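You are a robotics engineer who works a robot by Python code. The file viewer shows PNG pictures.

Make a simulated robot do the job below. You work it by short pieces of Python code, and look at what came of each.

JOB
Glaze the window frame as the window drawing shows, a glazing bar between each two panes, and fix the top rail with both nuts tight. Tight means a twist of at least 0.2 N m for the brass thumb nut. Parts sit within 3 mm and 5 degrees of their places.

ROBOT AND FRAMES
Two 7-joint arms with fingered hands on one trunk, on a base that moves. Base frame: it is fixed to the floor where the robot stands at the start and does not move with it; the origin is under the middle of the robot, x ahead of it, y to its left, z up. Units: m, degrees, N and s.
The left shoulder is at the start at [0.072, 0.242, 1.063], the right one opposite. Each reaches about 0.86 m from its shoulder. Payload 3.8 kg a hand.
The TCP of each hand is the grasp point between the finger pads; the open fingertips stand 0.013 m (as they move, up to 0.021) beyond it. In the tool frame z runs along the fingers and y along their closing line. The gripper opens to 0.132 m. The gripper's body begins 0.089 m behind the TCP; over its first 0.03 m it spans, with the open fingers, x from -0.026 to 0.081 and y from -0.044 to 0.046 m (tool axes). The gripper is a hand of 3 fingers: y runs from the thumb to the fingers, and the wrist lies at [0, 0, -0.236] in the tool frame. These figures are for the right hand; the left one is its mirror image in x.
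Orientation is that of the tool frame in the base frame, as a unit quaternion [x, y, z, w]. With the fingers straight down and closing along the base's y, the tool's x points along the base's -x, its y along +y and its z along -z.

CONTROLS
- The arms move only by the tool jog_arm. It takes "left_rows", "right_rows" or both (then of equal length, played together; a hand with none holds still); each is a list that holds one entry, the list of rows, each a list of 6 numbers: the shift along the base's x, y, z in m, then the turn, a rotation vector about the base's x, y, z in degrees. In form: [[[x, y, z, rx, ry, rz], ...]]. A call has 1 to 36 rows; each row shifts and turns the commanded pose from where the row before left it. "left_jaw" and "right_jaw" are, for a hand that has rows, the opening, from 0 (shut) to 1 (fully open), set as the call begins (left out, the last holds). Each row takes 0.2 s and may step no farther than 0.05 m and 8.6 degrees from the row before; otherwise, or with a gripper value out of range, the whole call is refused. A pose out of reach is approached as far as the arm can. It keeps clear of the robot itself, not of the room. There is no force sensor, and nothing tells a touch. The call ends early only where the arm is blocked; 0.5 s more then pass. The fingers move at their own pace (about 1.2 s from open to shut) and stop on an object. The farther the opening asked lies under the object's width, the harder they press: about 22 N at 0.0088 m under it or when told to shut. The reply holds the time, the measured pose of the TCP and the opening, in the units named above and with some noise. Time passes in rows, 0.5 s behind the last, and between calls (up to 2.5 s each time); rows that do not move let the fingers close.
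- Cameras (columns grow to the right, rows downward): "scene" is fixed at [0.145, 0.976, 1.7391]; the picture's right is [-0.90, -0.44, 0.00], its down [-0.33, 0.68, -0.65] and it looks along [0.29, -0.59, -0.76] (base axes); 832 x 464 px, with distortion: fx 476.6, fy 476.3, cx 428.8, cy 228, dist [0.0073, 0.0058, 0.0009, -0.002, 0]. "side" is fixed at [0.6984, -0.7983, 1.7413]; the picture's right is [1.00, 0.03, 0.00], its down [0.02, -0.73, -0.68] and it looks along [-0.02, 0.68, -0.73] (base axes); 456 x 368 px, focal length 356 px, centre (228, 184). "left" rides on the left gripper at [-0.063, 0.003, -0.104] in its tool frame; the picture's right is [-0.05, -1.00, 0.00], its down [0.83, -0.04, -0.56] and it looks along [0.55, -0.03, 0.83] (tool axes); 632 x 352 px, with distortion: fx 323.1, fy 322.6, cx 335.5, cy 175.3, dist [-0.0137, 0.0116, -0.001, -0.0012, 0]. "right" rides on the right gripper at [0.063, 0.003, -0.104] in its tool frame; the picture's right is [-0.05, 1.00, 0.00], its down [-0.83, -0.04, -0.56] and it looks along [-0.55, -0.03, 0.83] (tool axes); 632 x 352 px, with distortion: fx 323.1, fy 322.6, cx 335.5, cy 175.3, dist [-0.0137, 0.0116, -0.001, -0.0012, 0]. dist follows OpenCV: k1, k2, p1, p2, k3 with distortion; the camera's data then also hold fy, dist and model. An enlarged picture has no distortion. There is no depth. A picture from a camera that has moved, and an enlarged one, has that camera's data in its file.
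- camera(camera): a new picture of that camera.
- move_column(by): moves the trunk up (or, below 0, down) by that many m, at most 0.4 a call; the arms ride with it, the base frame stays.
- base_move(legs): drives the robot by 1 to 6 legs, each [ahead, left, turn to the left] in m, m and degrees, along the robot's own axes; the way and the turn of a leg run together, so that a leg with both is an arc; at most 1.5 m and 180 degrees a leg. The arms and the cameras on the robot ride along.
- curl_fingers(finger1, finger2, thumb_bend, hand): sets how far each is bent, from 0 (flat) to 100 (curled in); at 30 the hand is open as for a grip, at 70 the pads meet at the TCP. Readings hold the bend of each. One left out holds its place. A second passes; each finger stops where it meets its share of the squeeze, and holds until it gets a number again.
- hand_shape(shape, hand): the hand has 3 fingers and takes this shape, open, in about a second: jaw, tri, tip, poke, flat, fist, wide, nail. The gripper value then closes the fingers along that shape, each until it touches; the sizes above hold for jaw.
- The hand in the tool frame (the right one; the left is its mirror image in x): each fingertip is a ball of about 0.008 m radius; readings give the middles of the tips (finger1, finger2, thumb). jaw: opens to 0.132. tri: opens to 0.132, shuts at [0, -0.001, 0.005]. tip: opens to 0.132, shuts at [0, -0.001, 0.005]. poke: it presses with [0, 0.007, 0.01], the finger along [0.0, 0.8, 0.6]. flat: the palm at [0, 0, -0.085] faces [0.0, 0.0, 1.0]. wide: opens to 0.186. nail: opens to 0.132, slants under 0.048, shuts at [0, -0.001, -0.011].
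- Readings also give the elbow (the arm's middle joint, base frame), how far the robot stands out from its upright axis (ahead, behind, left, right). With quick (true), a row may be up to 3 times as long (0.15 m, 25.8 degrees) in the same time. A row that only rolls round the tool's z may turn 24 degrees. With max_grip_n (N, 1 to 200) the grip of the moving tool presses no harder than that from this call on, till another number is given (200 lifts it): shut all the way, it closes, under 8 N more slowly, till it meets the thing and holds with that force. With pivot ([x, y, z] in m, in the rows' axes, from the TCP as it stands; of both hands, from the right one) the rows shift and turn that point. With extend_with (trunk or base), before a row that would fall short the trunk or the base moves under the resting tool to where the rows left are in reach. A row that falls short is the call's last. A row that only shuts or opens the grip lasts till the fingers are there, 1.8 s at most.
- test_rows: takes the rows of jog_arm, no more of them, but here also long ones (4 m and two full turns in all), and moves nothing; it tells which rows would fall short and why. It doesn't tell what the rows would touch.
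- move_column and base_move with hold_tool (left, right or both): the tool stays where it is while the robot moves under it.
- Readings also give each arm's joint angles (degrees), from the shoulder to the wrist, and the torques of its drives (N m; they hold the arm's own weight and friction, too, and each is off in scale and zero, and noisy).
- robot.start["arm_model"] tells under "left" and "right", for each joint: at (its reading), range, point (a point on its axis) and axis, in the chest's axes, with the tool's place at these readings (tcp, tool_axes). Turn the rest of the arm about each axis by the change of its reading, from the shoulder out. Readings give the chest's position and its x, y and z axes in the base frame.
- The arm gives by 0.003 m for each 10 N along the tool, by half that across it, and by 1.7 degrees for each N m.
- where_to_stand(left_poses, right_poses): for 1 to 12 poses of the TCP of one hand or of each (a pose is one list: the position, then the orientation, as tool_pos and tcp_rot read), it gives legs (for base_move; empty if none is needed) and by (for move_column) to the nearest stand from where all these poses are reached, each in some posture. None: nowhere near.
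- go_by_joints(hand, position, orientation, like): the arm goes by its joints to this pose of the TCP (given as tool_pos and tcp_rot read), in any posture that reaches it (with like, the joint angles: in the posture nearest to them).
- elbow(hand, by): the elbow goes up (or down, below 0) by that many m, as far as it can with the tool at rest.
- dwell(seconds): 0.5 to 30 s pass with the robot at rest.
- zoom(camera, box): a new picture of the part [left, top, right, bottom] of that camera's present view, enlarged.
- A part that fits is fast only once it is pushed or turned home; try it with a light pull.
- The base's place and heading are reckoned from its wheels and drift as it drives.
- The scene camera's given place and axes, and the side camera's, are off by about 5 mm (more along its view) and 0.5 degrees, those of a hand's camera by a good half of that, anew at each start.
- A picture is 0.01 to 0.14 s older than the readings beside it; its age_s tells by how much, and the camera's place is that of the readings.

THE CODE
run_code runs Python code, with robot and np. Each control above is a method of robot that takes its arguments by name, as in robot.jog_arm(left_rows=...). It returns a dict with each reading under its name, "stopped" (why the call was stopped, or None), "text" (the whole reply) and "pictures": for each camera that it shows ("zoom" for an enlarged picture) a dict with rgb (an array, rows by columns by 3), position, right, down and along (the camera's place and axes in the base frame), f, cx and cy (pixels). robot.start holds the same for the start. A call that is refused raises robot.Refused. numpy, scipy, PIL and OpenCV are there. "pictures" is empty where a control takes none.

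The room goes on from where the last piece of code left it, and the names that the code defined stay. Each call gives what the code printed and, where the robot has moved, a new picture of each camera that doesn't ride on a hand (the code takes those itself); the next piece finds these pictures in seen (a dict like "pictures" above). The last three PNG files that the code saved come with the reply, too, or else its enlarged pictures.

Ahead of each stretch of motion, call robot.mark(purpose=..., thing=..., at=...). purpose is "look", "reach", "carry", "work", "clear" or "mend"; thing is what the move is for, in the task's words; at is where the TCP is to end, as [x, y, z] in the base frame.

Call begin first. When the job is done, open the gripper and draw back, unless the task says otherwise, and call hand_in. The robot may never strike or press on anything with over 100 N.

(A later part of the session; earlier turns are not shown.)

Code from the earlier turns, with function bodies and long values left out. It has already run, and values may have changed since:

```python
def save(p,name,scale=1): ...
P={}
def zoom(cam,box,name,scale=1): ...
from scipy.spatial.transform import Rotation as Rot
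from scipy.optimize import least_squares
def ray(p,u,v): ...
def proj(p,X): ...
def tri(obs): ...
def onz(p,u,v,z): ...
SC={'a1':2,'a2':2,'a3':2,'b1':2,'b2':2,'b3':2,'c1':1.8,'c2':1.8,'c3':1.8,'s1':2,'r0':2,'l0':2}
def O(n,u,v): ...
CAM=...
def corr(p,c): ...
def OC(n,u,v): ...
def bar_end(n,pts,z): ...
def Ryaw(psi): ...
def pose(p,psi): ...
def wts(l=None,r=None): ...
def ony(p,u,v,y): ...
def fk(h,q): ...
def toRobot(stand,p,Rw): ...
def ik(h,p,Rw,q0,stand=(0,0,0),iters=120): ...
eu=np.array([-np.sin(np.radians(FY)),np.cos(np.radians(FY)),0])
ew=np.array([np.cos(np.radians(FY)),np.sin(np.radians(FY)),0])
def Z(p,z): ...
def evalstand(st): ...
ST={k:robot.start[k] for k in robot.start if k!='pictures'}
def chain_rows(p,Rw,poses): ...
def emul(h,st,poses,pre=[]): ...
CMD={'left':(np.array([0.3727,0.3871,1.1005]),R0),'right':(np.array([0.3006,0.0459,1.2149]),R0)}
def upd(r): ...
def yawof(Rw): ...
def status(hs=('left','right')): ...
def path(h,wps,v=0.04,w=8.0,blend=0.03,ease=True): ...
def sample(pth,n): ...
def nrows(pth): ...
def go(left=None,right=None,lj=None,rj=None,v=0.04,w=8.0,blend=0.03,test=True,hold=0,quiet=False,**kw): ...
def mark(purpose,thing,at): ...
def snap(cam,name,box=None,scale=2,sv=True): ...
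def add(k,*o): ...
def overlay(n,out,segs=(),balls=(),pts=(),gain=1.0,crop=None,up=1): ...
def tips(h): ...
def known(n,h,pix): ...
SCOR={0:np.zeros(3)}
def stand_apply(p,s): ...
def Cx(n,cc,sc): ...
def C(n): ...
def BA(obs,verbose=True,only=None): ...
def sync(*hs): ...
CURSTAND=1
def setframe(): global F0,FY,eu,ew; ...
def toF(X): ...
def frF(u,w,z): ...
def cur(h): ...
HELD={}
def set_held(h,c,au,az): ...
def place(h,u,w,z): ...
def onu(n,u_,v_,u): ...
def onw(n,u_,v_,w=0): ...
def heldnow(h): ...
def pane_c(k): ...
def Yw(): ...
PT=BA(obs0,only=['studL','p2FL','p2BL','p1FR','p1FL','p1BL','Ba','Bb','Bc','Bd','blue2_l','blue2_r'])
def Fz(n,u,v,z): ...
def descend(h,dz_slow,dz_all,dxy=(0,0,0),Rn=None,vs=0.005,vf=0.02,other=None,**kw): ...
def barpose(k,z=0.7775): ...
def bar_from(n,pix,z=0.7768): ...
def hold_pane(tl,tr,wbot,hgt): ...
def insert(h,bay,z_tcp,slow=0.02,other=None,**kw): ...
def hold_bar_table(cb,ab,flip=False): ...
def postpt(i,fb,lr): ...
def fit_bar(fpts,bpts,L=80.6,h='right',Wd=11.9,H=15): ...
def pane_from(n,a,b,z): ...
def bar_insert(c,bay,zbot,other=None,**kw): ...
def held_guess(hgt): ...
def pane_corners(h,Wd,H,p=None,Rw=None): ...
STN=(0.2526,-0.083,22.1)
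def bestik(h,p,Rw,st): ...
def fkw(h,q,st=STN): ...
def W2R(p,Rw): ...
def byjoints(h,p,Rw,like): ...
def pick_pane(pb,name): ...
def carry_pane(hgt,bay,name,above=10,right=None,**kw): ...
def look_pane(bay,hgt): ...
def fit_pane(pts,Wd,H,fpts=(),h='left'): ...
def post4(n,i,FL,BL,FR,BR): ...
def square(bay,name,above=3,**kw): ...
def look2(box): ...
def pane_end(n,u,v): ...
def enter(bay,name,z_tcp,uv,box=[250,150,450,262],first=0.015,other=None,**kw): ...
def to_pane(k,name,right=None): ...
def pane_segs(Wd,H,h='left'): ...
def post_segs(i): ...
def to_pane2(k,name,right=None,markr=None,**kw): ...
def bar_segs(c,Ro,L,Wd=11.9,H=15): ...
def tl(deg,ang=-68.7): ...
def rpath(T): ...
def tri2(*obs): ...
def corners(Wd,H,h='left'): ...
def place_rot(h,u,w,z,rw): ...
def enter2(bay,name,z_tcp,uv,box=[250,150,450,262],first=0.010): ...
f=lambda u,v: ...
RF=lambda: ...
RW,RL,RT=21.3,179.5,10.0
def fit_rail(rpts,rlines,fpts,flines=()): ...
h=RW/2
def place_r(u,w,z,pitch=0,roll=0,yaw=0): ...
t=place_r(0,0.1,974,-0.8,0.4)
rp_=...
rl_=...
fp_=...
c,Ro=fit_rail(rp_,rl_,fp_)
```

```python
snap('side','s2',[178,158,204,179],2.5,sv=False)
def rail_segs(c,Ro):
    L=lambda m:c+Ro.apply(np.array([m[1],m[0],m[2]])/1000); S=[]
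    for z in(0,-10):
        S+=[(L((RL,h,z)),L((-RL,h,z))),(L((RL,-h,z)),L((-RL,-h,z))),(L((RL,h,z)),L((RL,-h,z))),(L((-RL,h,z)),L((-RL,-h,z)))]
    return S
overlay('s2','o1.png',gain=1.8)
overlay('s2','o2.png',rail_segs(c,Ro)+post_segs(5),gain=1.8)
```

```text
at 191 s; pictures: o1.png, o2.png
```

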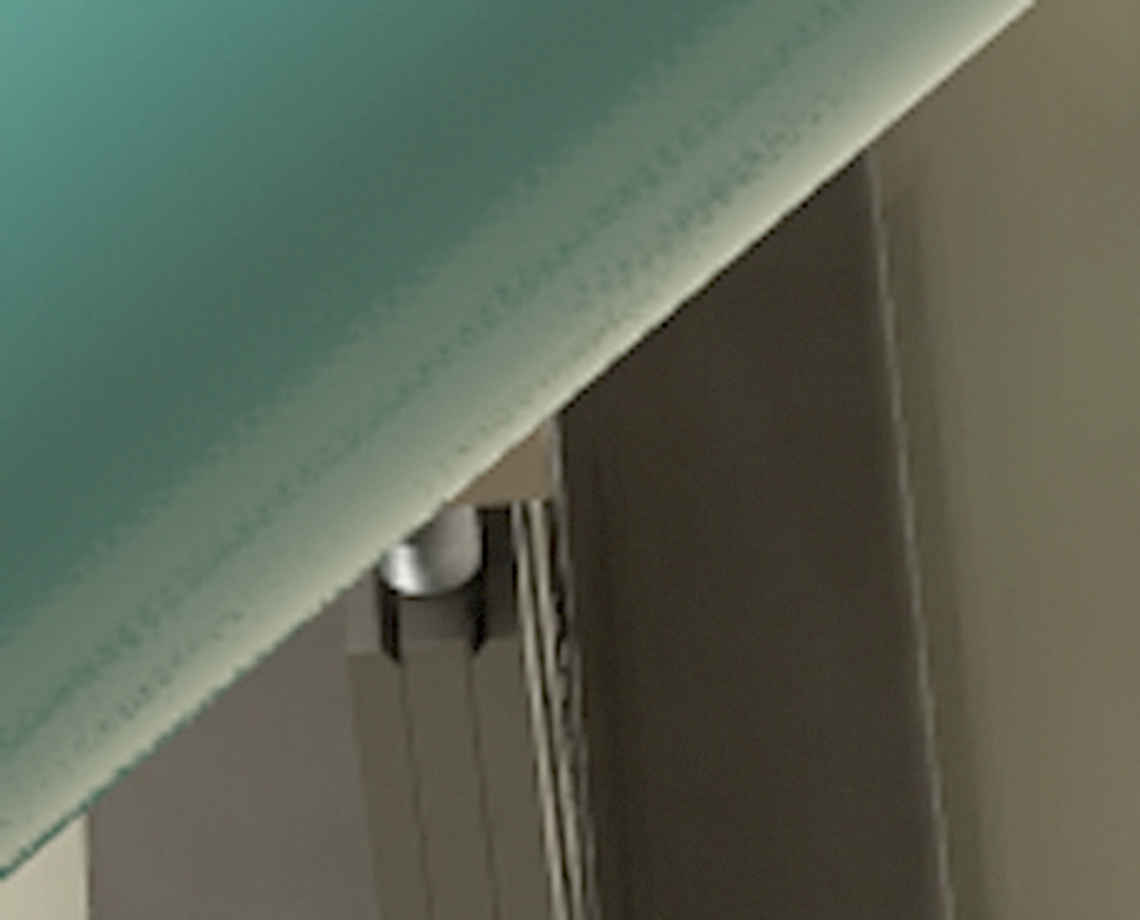

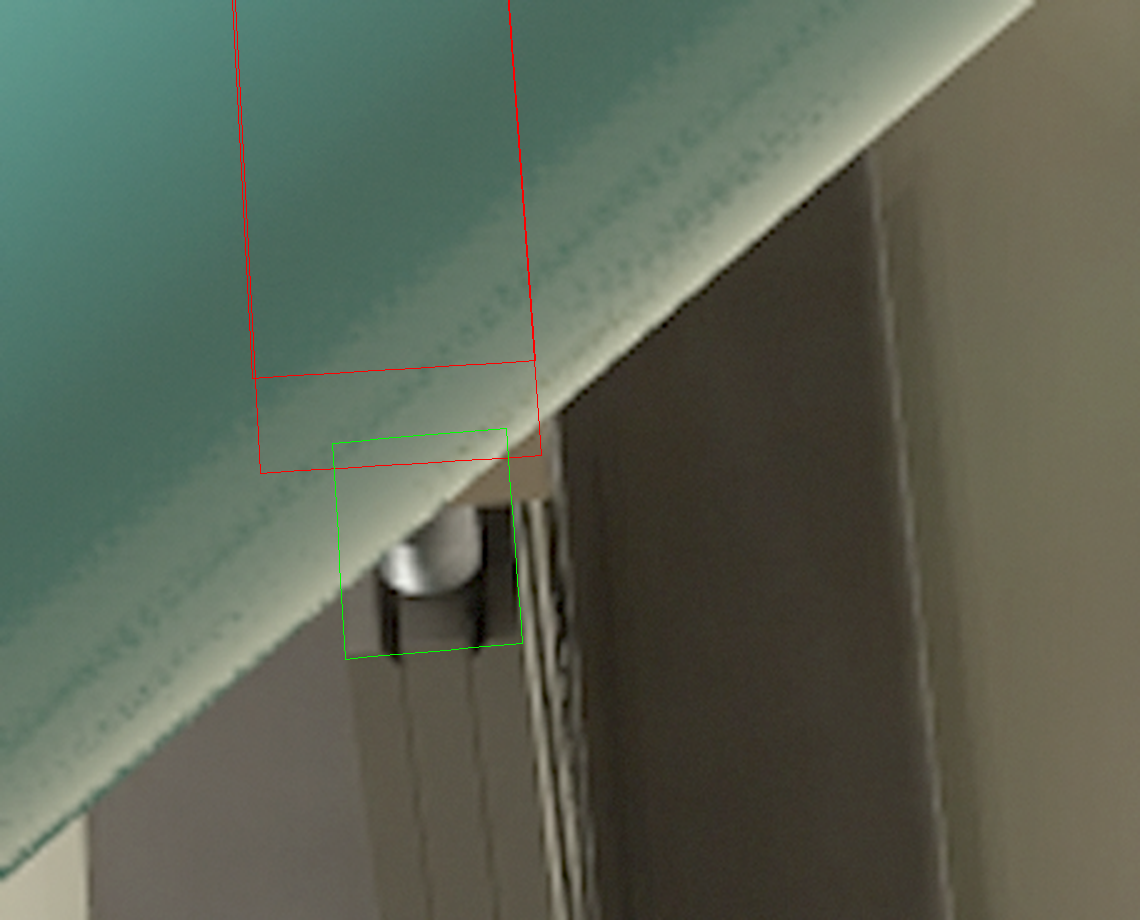

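```python
rs_=[('s2',551,499,(-RL,h,-10))]; fs_=[('s2',347,655,postpt(5,'F','R'),0.3),('s2',521,638,postpt(5,'B','R'),0.3)]
c,Ro=fit_rail(rp_+rs_,rl_,fp_+fs_)
```

```text
rms 0.66 res [-0.7  1.1  0.2  0.  -0.4 -1.2 -0.1  0.2  0.3  1.4  0.2  0.2 -0.7 -0.5 -0.6  0.6 -0.3 -0.7  1.2  1.3 -0.3  0.7  0.2 -0.6 -0.2  0.8 -0.3  0.8  0.6
 -0.4  0.4 -0.9  0.8 -0.1 -0.4 -0.6  0.5  0.8 -1.3 -2.2 -0.2  0.9  0.7  1.3  0.4  0.9  0.1  0.3  0.8  0.7]
left corr [ 1.8 -1.7  0.8] [ 0.14 -0.01  0.13] right corr [ 0.1 -0.7  1. ] [ 0.2   0.06 -0.1 ]
rail top centre [ -1.17   0.1  982.51] rot(w,u,z) [ 0.29  2.2  -0.09] +- [0.1  0.82 0.05]
hole 1 underside [165.68   0.01 973.35]
hole -1 underside [-167.92   -0.57  971.69]
at 191 s; pictures: none, as the robot has not moved
```

```python
CMD['right']=cur('right'); t=place_r(0,0.1,971.8,0.0,1.6); t2=(t[0]-[0,0,0.0105],t[1]); print(toF(t[0])-toF(CMD['right'][0]))
print(ST['right_joint torques'])
mark('carry','top rail',Z(t[0],0.961)); go(right=[t,t2],v=0.003,w=1,blend=0); print(ST['right_joint torques'])
snap('left','l2',[280,0,440,90],2); snap('scene','s1',[385,160,445,220],2); snap('side','s2',[178,158,204,179],2.5,sv=False); overlay('s2','o1.png',gain=1.8)
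```

```text
[ 1.1675  0.2833 -0.7185]
[12.2, 5.14, 6.84, -2.78, -0.05, -0.09, -0.02]
right pos [0.5289 0.1495 0.9713] err mm [-1.4 -0.5  0.7] yaw -81.9 roterr [-0.09 -0.03 -0.02] open 0.0181 q [142.  28. -81. 102. 114. -83. 117.] elb [ 0.66 -0.11  1.23]
t 192.8 stopped None chest [0.2856, -0.0619, 1.0766]
[11.91, 4.47, 6.22, -2.69, -0.15, -0.09, -0.05]
at 193 s; pictures: scene, side, l2.png, s1.png, o1.png
```

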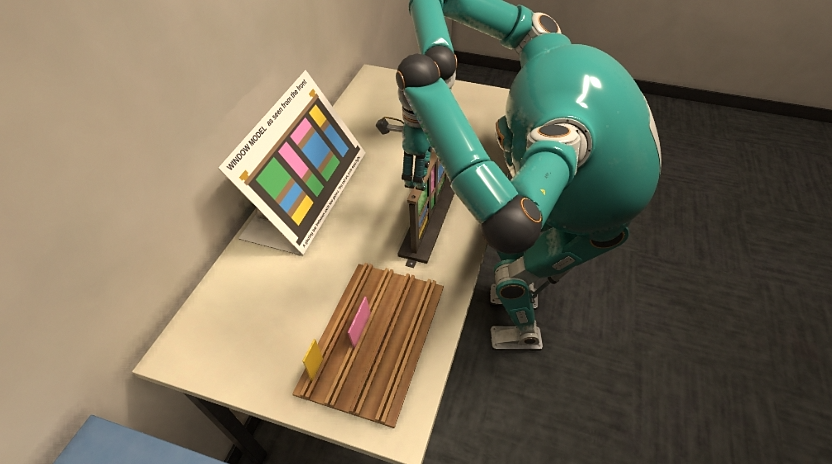

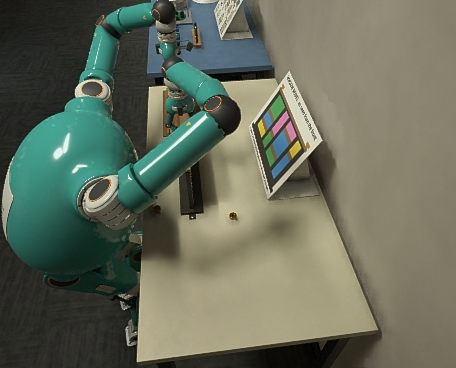

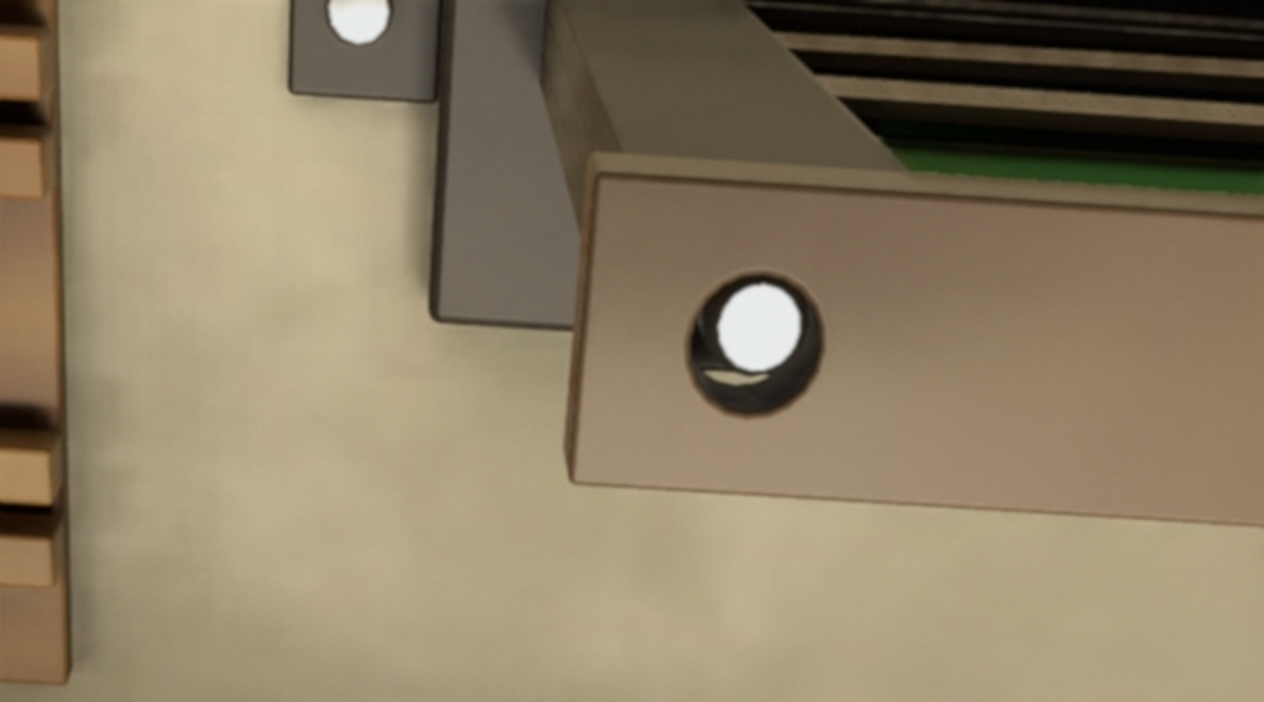

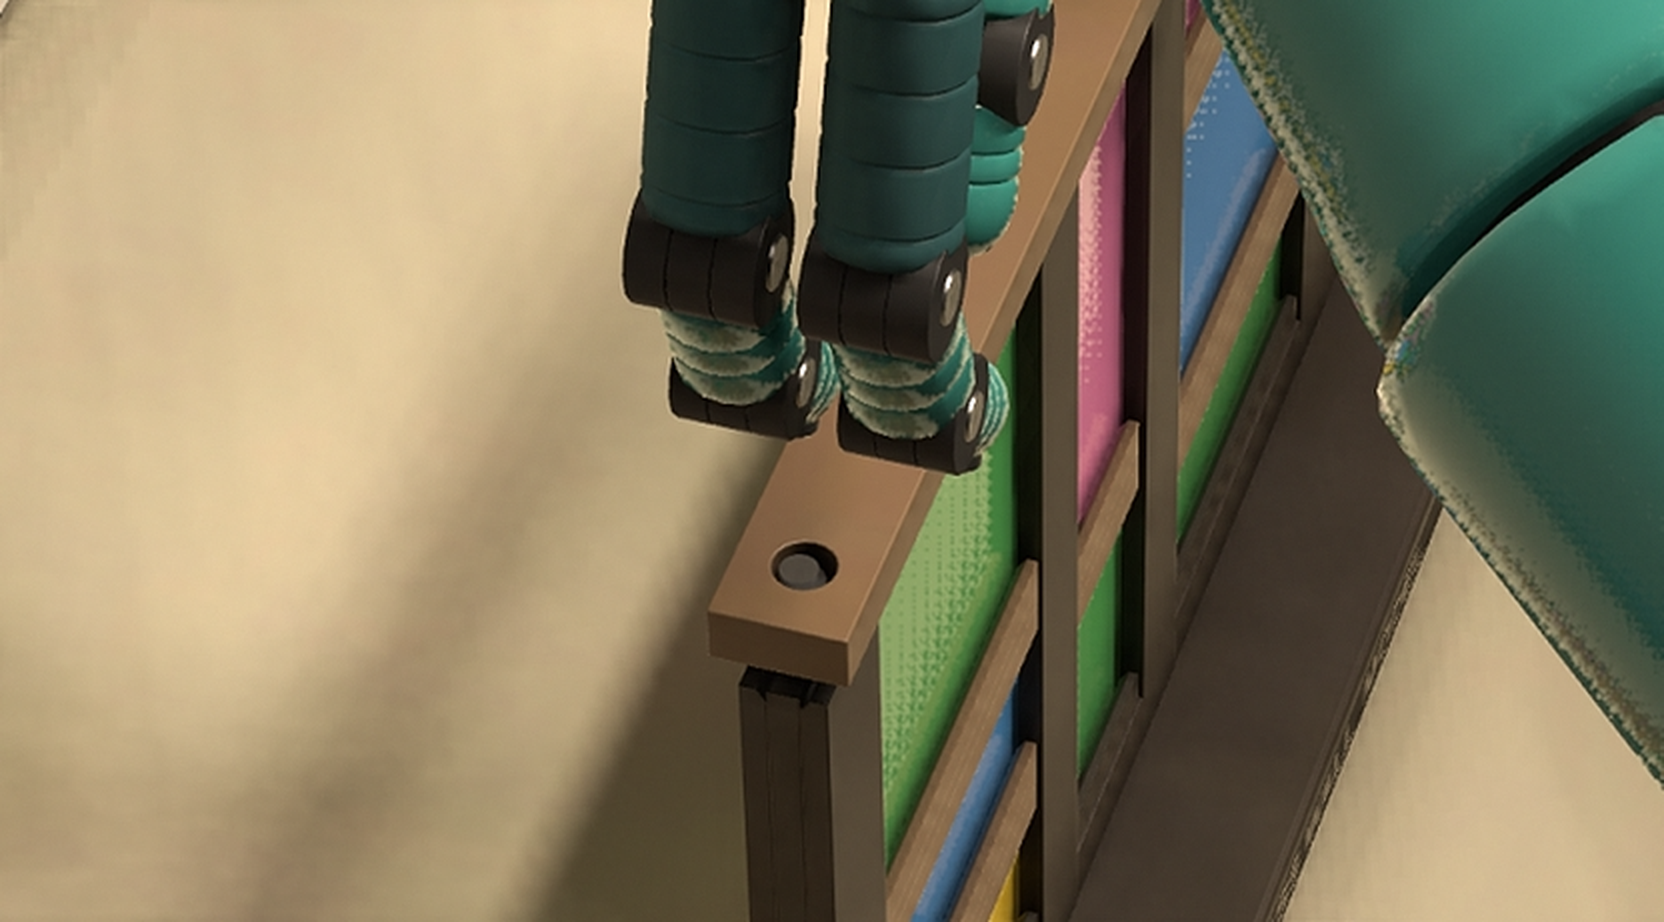

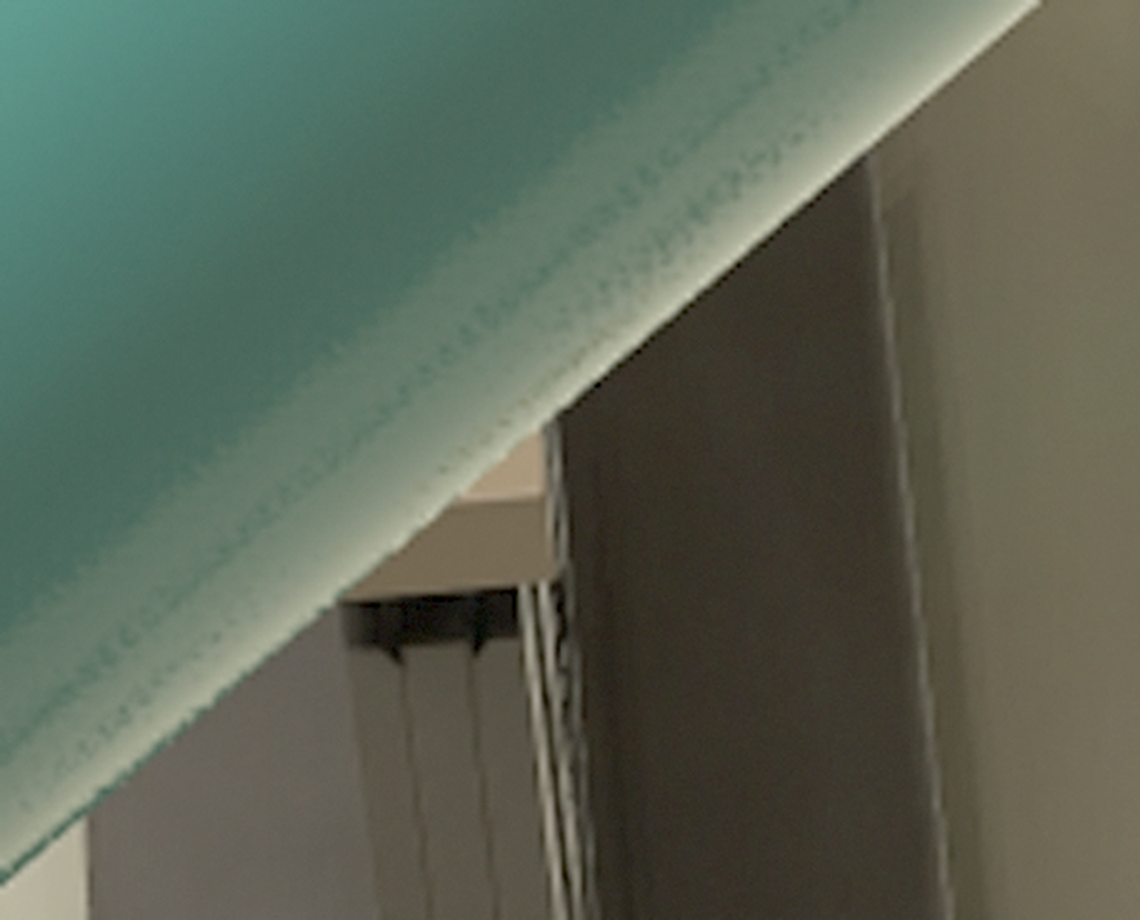

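```python
p,Rw=CMD['right']; t=(p-[0,0,0.0112]+ew*0.0004,Rw)
mark('carry','top rail',t[0]); go(right=[t],v=0.003); print(ST['right_joint torques'])
snap('left','l2',[280,0,440,90],2); snap('scene','s1',[385,160,445,220],2); snap('side','s2',[178,158,204,179],2.5,sv=False)
def seated(): return rail_segs(frF(0,0,961.3),RF())
overlay('s2','o1.png',seated(),gain=1.8); overlay('s1','o2.png',seated(),gain=1.3)
```

```text
right pos [0.5285 0.1508 0.9613] err mm [-2.2  0.7  1.9] yaw -81.9 roterr [-0.1   0.13 -0.02] open 0.0183 q [142.  27. -82. 102. 113. -82. 117.] elb [ 0.66 -0.11  1.23]
t 193.9 stopped None chest [0.2855, -0.062, 1.0766]
[11.21, 3.69, 5.76, -2.12, -0.12, 0.1, -0.04]
at 194 s; pictures: scene, side, s1.png, o1.png, o2.png
```

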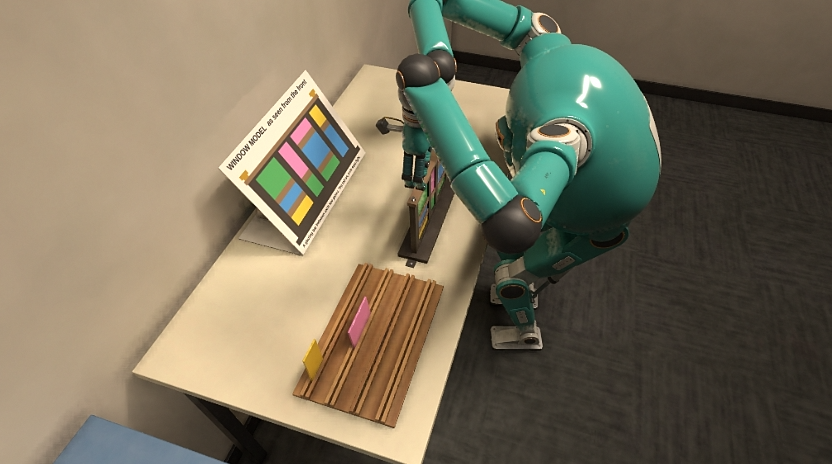

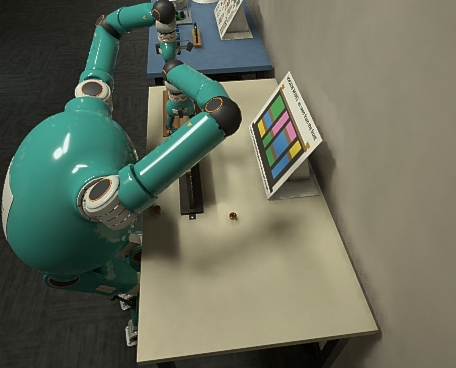

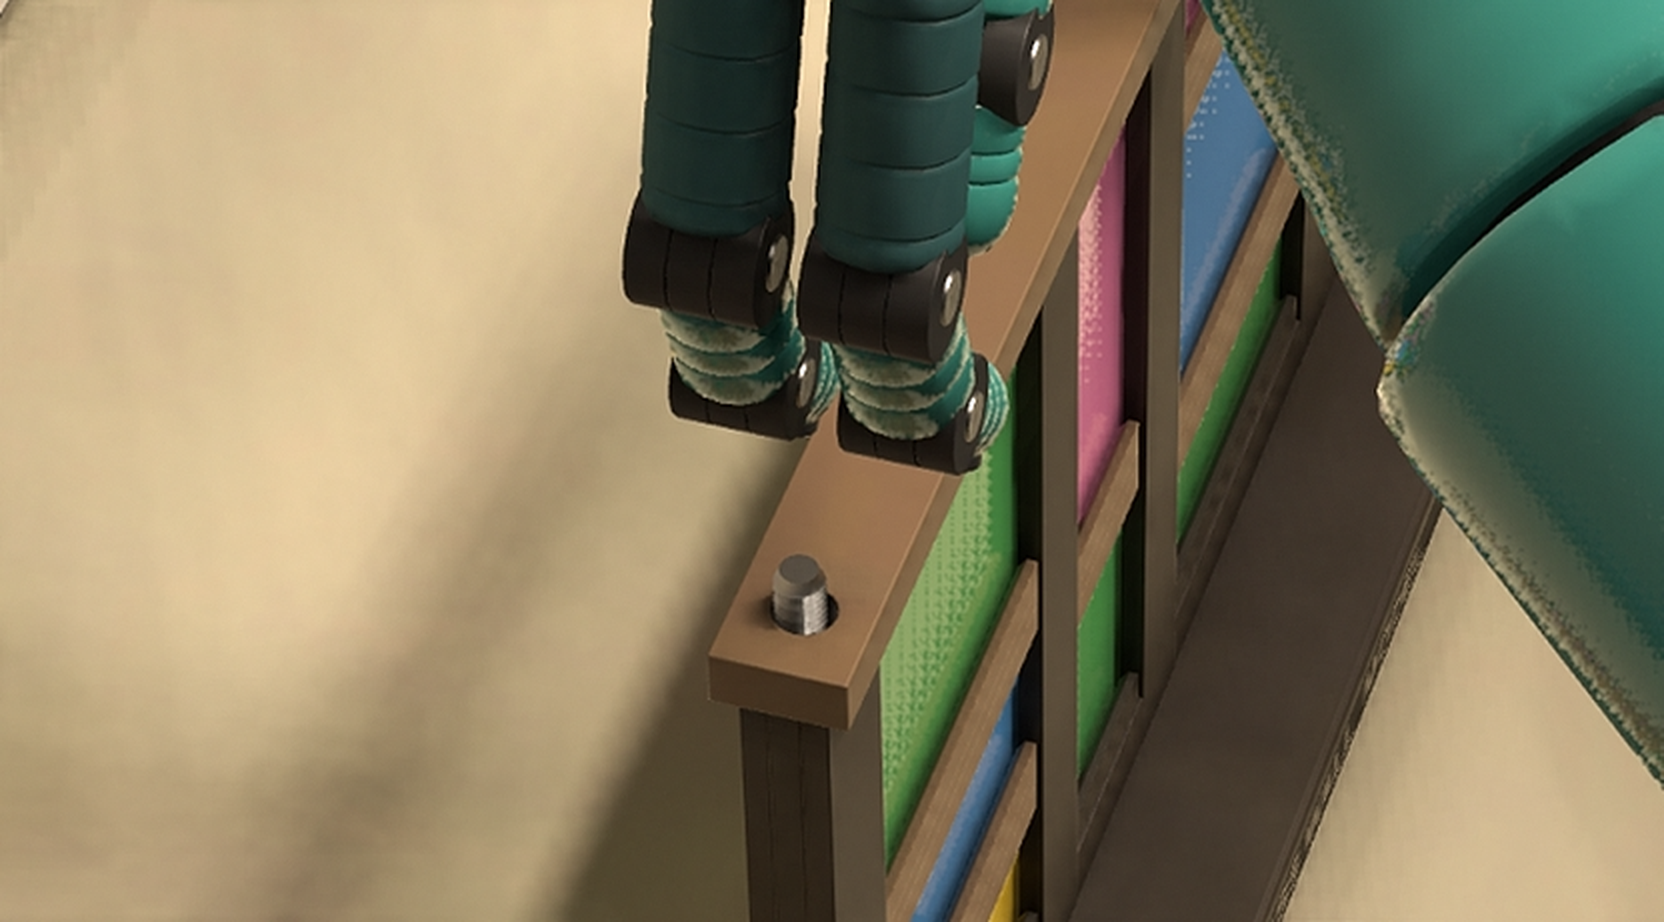

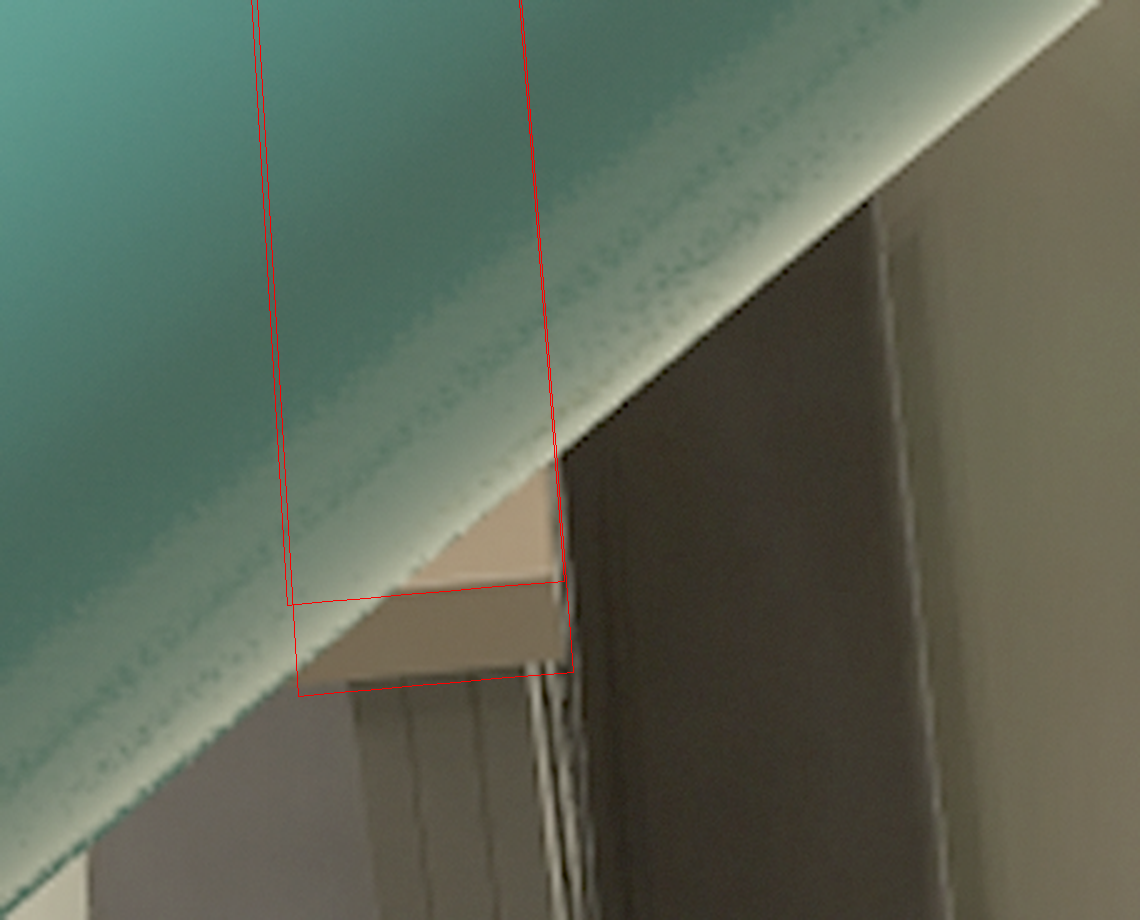

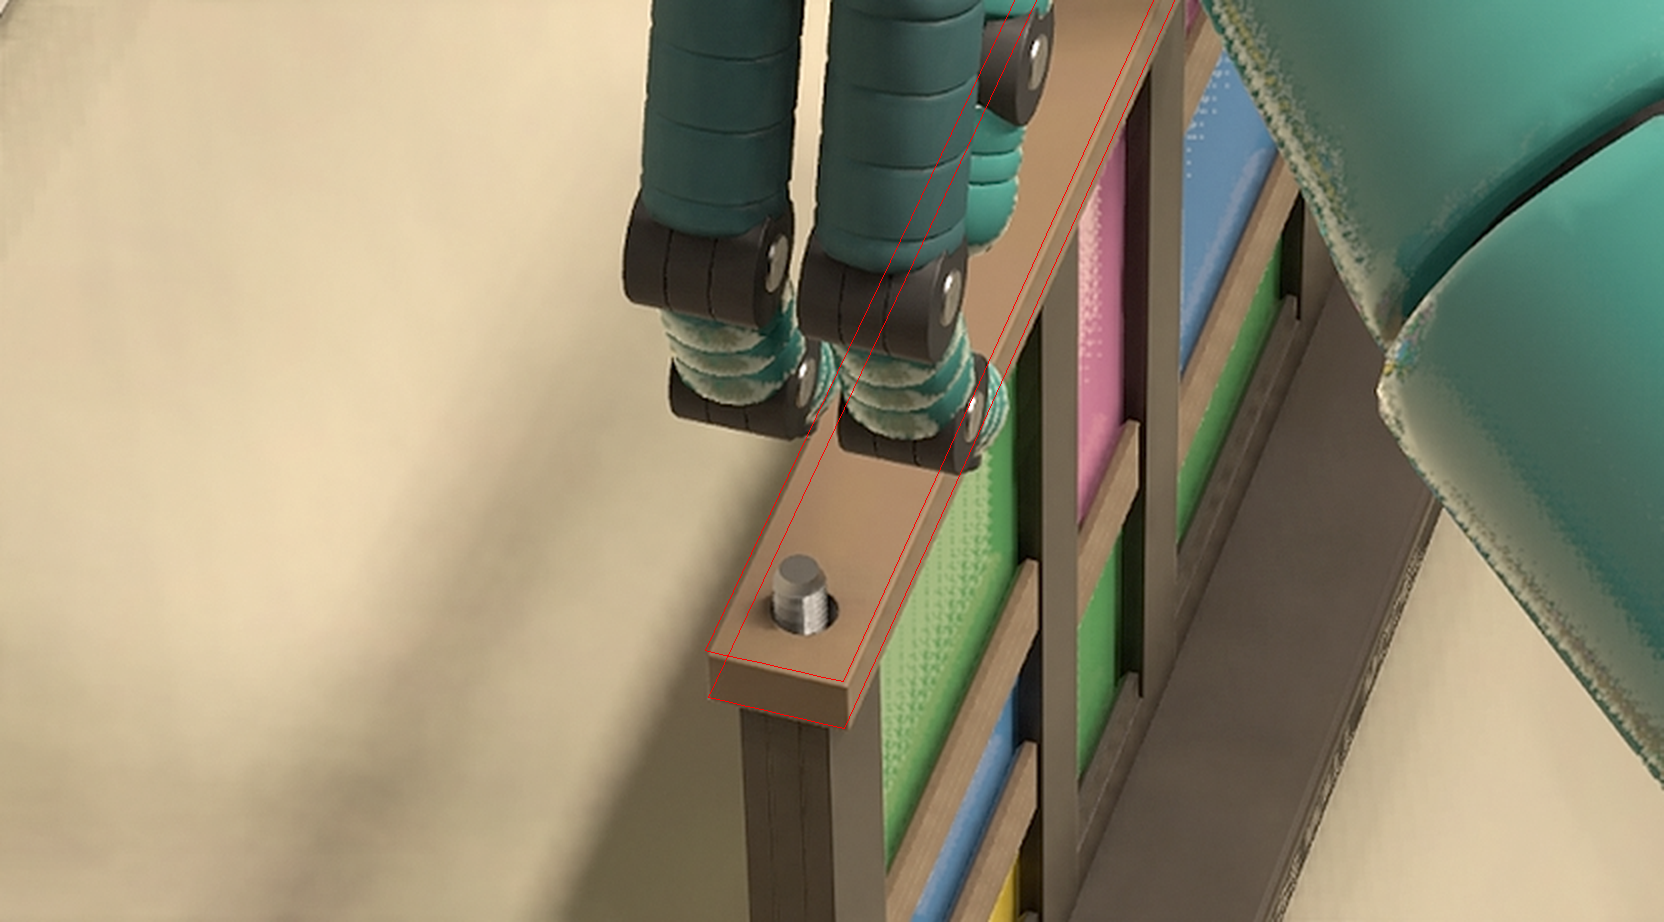

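```python
print(STN,SCOR,CURSTAND)
print({k:v for k,v in ST.items() if k not in('pictures','text')})
hd=np.array([np.cos(np.radians(STN[2])),np.sin(np.radians(STN[2])),0])
nA=PT['nutA'];nB=PT['nutB']
for d in (0.04,0.06,0.08,0.10,0.12):
    for yw in (30,100):
        pl=CMD['left'][0]; g=Z(nA,0.777)+hd*d
        print(d,yw,end=' ')
        try: go(left=[(Z(g+hd*0.02,1.02),Ryaw(yw)),(g,Ryaw(yw))],test='only')
        except RuntimeError: pass
```

```text
(0.2526, -0.083, 22.1) {0: array([0., 0., 0.]), 1: array([ 0.006 , -0.003 , -0.0022])} 1
{'stopped': None, 'time': 193.9, 'left_tool_pos': [0.4687, 0.3371, 1.0596], 'left_tcp_rot': [-0.081, 0.997, -0.001, 0.001], 'left_opening': 0.0204, 'left_shape': 'jaw', 'left_bend': [64.0, 64.0, 64.0], 'left_fingertips': [[-0.0121, 0.0185, 0.005], [0.0123, 0.0181, 0.0056], [0.0003, -0.0207, 0.0043]], 'left_joint angles': [110.7, 98.9, -45.7, 121.9, -57.4, 110.0, -44.0], 'left_joint torques': [7.47, 3.65, 4.75, -2.12, -0.05, -0.14, -0.23], 'left_elbow': [0.2346, 0.4812, 1.1774], 'right_tool_pos': [0.5225, 0.1538, 0.9613], 'right_tcp_rot': [0.654, 0.756, 0.013, 0.007], 'right_opening': 0.0183, 'right_shape': 'jaw', 'right_bend': [65.0, 65.0, 64.0], 'right_fingertips': [[0.0123, 0.0159, 0.0054], [-0.0119, 0.0158, 0.0052], [0.0, -0.0168, 0.0035]], 'right_joint angles': [141.6, 27.4, -81.6, 102.0, 112.7, -81.9, 117.1], 'right_joint torques': [11.21, 3.69, 5.76, -2.12, -0.12, 0.1, -0.04], 'right_elbow': [0.6631, -0.1064, 1.2279], 'trunk travel left (down, up)': [-0.376, 0.106], 'robot x, y, heading': [0.247, -0.0802, 22.2], 'stands out': [0.449, 0.28, 0.591, 0.299], 'chest position': [0.2855, -0.062, 1.0766], 'chest axes': [[0.8287, 0.336, -0.4476], [-0.3757, 0.9267, 0.0], [0.4148, 0.1681, 0.8942]], 'arm_model': {'left': {'at': [37.92, 121.09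, 17.29, 103.43, -53.54, 107.0, -58.27], 'range': [[-66.0, 170.0], [-23.0, 147.0], [-147.0, 147.0], [2.0, 144.0], [-164.0, 164.0], [-115.0, 115.0], [-172.0, 172.0]], 'point': [[0.02, 0.1739, 0.0], [0.0325, 0.2416, 0.0041], [0.0183, 0.3259, 0.0494], [0.002, 0.5134, 0.1774], [0.0583, 0.4885, 0.2558], [0.1786, 0.3867, 0.3828], [0.2034, 0.3867, 0.3336]], 'axis': [[0.0, -0.9553, -0.2955], [0.7889, -0.1816, 0.5871], [0.1476, -0.8713, -0.468], [0.804, 0.3813, -0.4563], [-0.5945, 0.5028, -0.6274], [0.4699, 0.8505, 0.2363], [-0.4501, 0.0006, 0.893]], 'slides': [False, False, False, False, False, False, False], 'tcp': [0.285, 0.3866, 0.1717], 'tool_axes': [[-0.893, 0.0, -0.4501], [0.0003, 1.0, -0.0005], [0.4501, -0.0006, -0.893]]}, 'right': {'at': [154.48, 34.7, -56.72, 83.76, 130.33, -115.17, 10.57], 'range': [[-66.0, 170.0], [-23.0, 147.0], [-147.0, 147.0], [2.0, 144.0], [-164.0, 164.0], [-115.0, 115.0], [-172.0, 172.0]], 'point': [[0.02, -0.1739, 0.0], [0.0288, -0.2314, 0.0371], [0.0685, -0.2347, 0.1252], [0.1498, -0.2156, 0.3369], [0.1308, -0.1347, 0.3921], [0.062, 0.0454, 0.4538], [0.0868, 0.0454, 0.4047]], 'axis': [[0.0, -0.9553, 0.2955], [0.9024, -0.1273, -0.4116], [0.4109, -0.0332, 0.9111], [-0.8256, -0.4375, 0.3564], [-0.3398, 0.8897, 0.3049], [0.8777, 0.1835, 0.4427], [0.4503, 0.0, -0.8929]], 'slides': [False, False, False, False, False, False, False], 'tcp': [0.1685, 0.0454, 0.2428], 'tool_axes': [[-0.8929, 0.0, -0.4503], [0.0, 1.0, 0.0], [0.4503, 0.0, -0.8929]]}}, "left joints allow a turn about the tool's z of": [130.0, -220.0], "right joints allow a turn about the tool's z of": [70.0, -290.0]}
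0.04 30 TEST: left hand would fall short: row 4, 5, 6, 7, 8, 9, 10, 14, 15, 16 (row 4: the arm would meet the other arm; short by 0.023 m and 1.0 degrees; another posture of the arm reaches the last pose; with extend_with the robot looks for a place from which the rows are in reach)
left fingertips at the last pose, as now bent (base frame): [[0.467, 0.018, 0.771], [0.446, 0.005, 0.77], [0.476, -0.021, 0.772]]
0.04 100 TEST: left hand would fall short: row 5, 6, 7, 8, 9, 10, 11, 12, 13, 17, 18, 19 (row 5: the arm would meet the other arm; short by 0.02 m and 5.0 degrees; another posture of the arm reaches the last pose; with extend_with the robot looks for a place from which the rows are in reach)
left fingertips at the last pose, as now bent (base frame): [[0.445, 0.005, 0.771], [0.45, -0.018, 0.77], [0.486, 0.0, 0.772]]
0.06 30 TEST: left hand would fall short: row 4, 5, 6, 7, 8, 9, 10, 14, 15, 16 (row 4: the arm would meet the other arm; short by 0.026 m and 2.0 degrees; another posture of the arm reaches the last pose; with extend_with the robot looks for a place from which the rows are in reach)
left fingertips at the last pose, as now bent (base frame): [[0.485, 0.026, 0.771], [0.465, 0.013, 0.769], [0.494, -0.014, 0.772]]
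0.06 100 TEST: left hand would fall short: row 5, 6, 7, 8, 9, 10, 11, 12, 13, 17, 18, 19 (row 5: the arm would meet the other arm; short by 0.02 m and 5.0 degrees; the last pose is in reach with the trunk moved by 0.05 m; with extend_with the robot looks for a place from which the rows are in reach)
left fingertips at the last pose, as now bent (base frame): [[0.464, 0.012, 0.771], [0.469, -0.011, 0.769], [0.504, 0.007, 0.772]]
0.08 30 TEST: left hand would fall short: row 4, 5, 6, 7, 8, 9, 13, 14, 15 (row 4: the arm would meet the other arm; short by 0.036 m and 2.0 degrees; the last pose is in reach with the trunk moved by 0.05 m; with extend_with the robot looks for a place from which the rows are in reach)
left fingertips at the last pose, as now bent (base frame): [[0.504, 0.034, 0.771], [0.484, 0.021, 0.77], [0.513, -0.006, 0.772]]
0.08 100 TEST: left hand would fall short: row 5, 6, 7, 8, 9, 10, 11, 12, 13, 17, 18, 19 (row 5: the arm would meet the other arm; short by 0.018 m and 5.0 degrees; the last pose is in reach with the trunk moved by 0.05 m; with extend_with the robot looks for a place from which the rows are in reach)
left fingertips at the last pose, as now bent (base frame): [[0.482, 0.019, 0.771], [0.487, -0.004, 0.769], [0.522, 0.015, 0.772]]
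0.1 30 TEST: left hand would fall short: row 4, 5, 6, 7, 8, 9, 13, 14, 15 (row 4: the arm would meet the other arm; short by 0.036 m and 2.0 degrees; the last pose is in reach with the trunk moved by 0.05 m; with extend_with the robot looks for a place from which the rows are in reach)
left fingertips at the last pose, as now bent (base frame): [[0.522, 0.041, 0.771], [0.502, 0.029, 0.77], [0.531, 0.002, 0.772]]
0.1 100 TEST: left hand would fall short: row 5, 6, 7, 8, 9, 10, 11, 12, 13, 17, 18, 19 (row 5: the arm would meet the other arm; short by 0.015 m and 4.0 degrees; the last pose is in reach with the trunk moved by 0.05 m; with extend_with the robot looks for a place from which the rows are in reach)
left fingertips at the last pose, as now bent (base frame): [[0.501, 0.028, 0.771], [0.506, 0.004, 0.77], [0.541, 0.023, 0.772]]
0.12 30 TEST: left hand would fall short: row 4, 5, 6, 7, 8, 9, 13, 14, 15 (row 4: the arm would meet the other arm; short by 0.035 m and 2.0 degrees; the last pose is in reach with the trunk moved by 0.05 m; with extend_with the robot looks for a place from which the rows are in reach)
left fingertips at the last pose, as now bent (base frame): [[0.541, 0.049, 0.771], [0.521, 0.036, 0.77], [0.55, 0.009, 0.772]]
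0.12 100 TEST: left hand would fall short: row 5, 6, 7, 8, 9, 10, 11, 12, 13, 17, 18, 19 (row 5: the arm would meet the other arm; short by 0.013 m and 4.0 degrees; the last pose is in reach with the trunk moved by 0.05 m; with extend_with the robot looks for a place from which the rows are in reach)
left fingertips at the last pose, as now bent (base frame): [[0.52, 0.035, 0.771], [0.525, 0.011, 0.77], [0.56, 0.03, 0.772]]
at 194 s; pictures: scene, side
```

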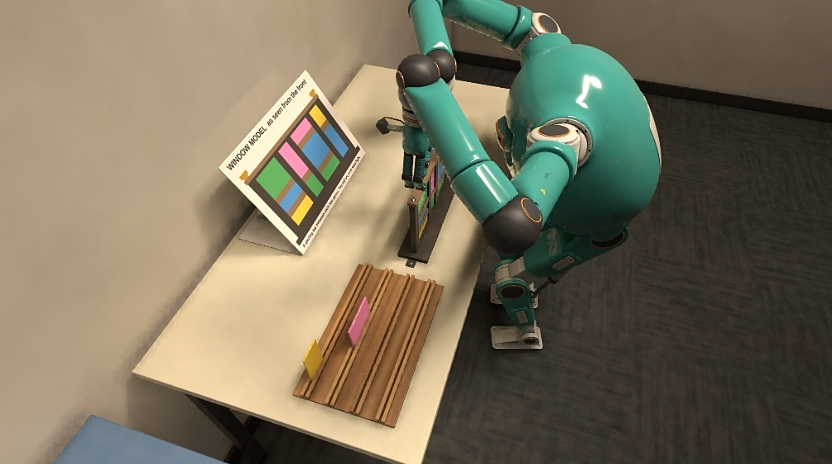

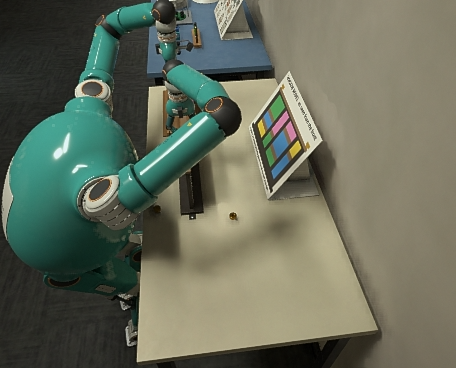

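```python
mark('clear','top rail',Z(CMD['right'][0],1.0)); go(right=[],rj=0.33); sync('right')
pr,Rr=CMD['right']; mark('reach','nut',Z(nB,0.808))
go(right=[(Z(pr,1.005),Rr),(frF(-110,90,1005),Ryaw(-25)),(Z(nB,0.89),Ryaw(40)),(Z(nB,0.808),Ryaw(55))],w=8.4,blend=0.024)
snap('right','k1',[230,60,430,230],2); snap('scene','s1',[385,100,485,225],2); snap('side','s2',[145,150,255,235],2)
```

```text
right pos [0.5286 0.151  0.9606] err mm [-2.1  0.9  1.2] yaw -81.9 roterr [-0.1   0.13 -0.02] open 0.0431 q [142.  27. -82. 102. 113. -82. 117.] elb [ 0.67 -0.11  1.23]
t 195.1 stopped None chest [0.2855, -0.0619, 1.0766]
right pos [ 0.6978 -0.0486  0.8064] err mm [-2.6 -1.3 -1.6] yaw 55.2 roterr [0.05 0.15 0.16] open 0.0433 q [102.  64. -75. 122.  87. -83. -42.] elb [ 0.73 -0.34  1.08]
t 199.4 stopped None chest [0.2865, -0.0628, 1.0745]
at 199 s; pictures: scene, side, k1.png, s1.png, s2.png
```

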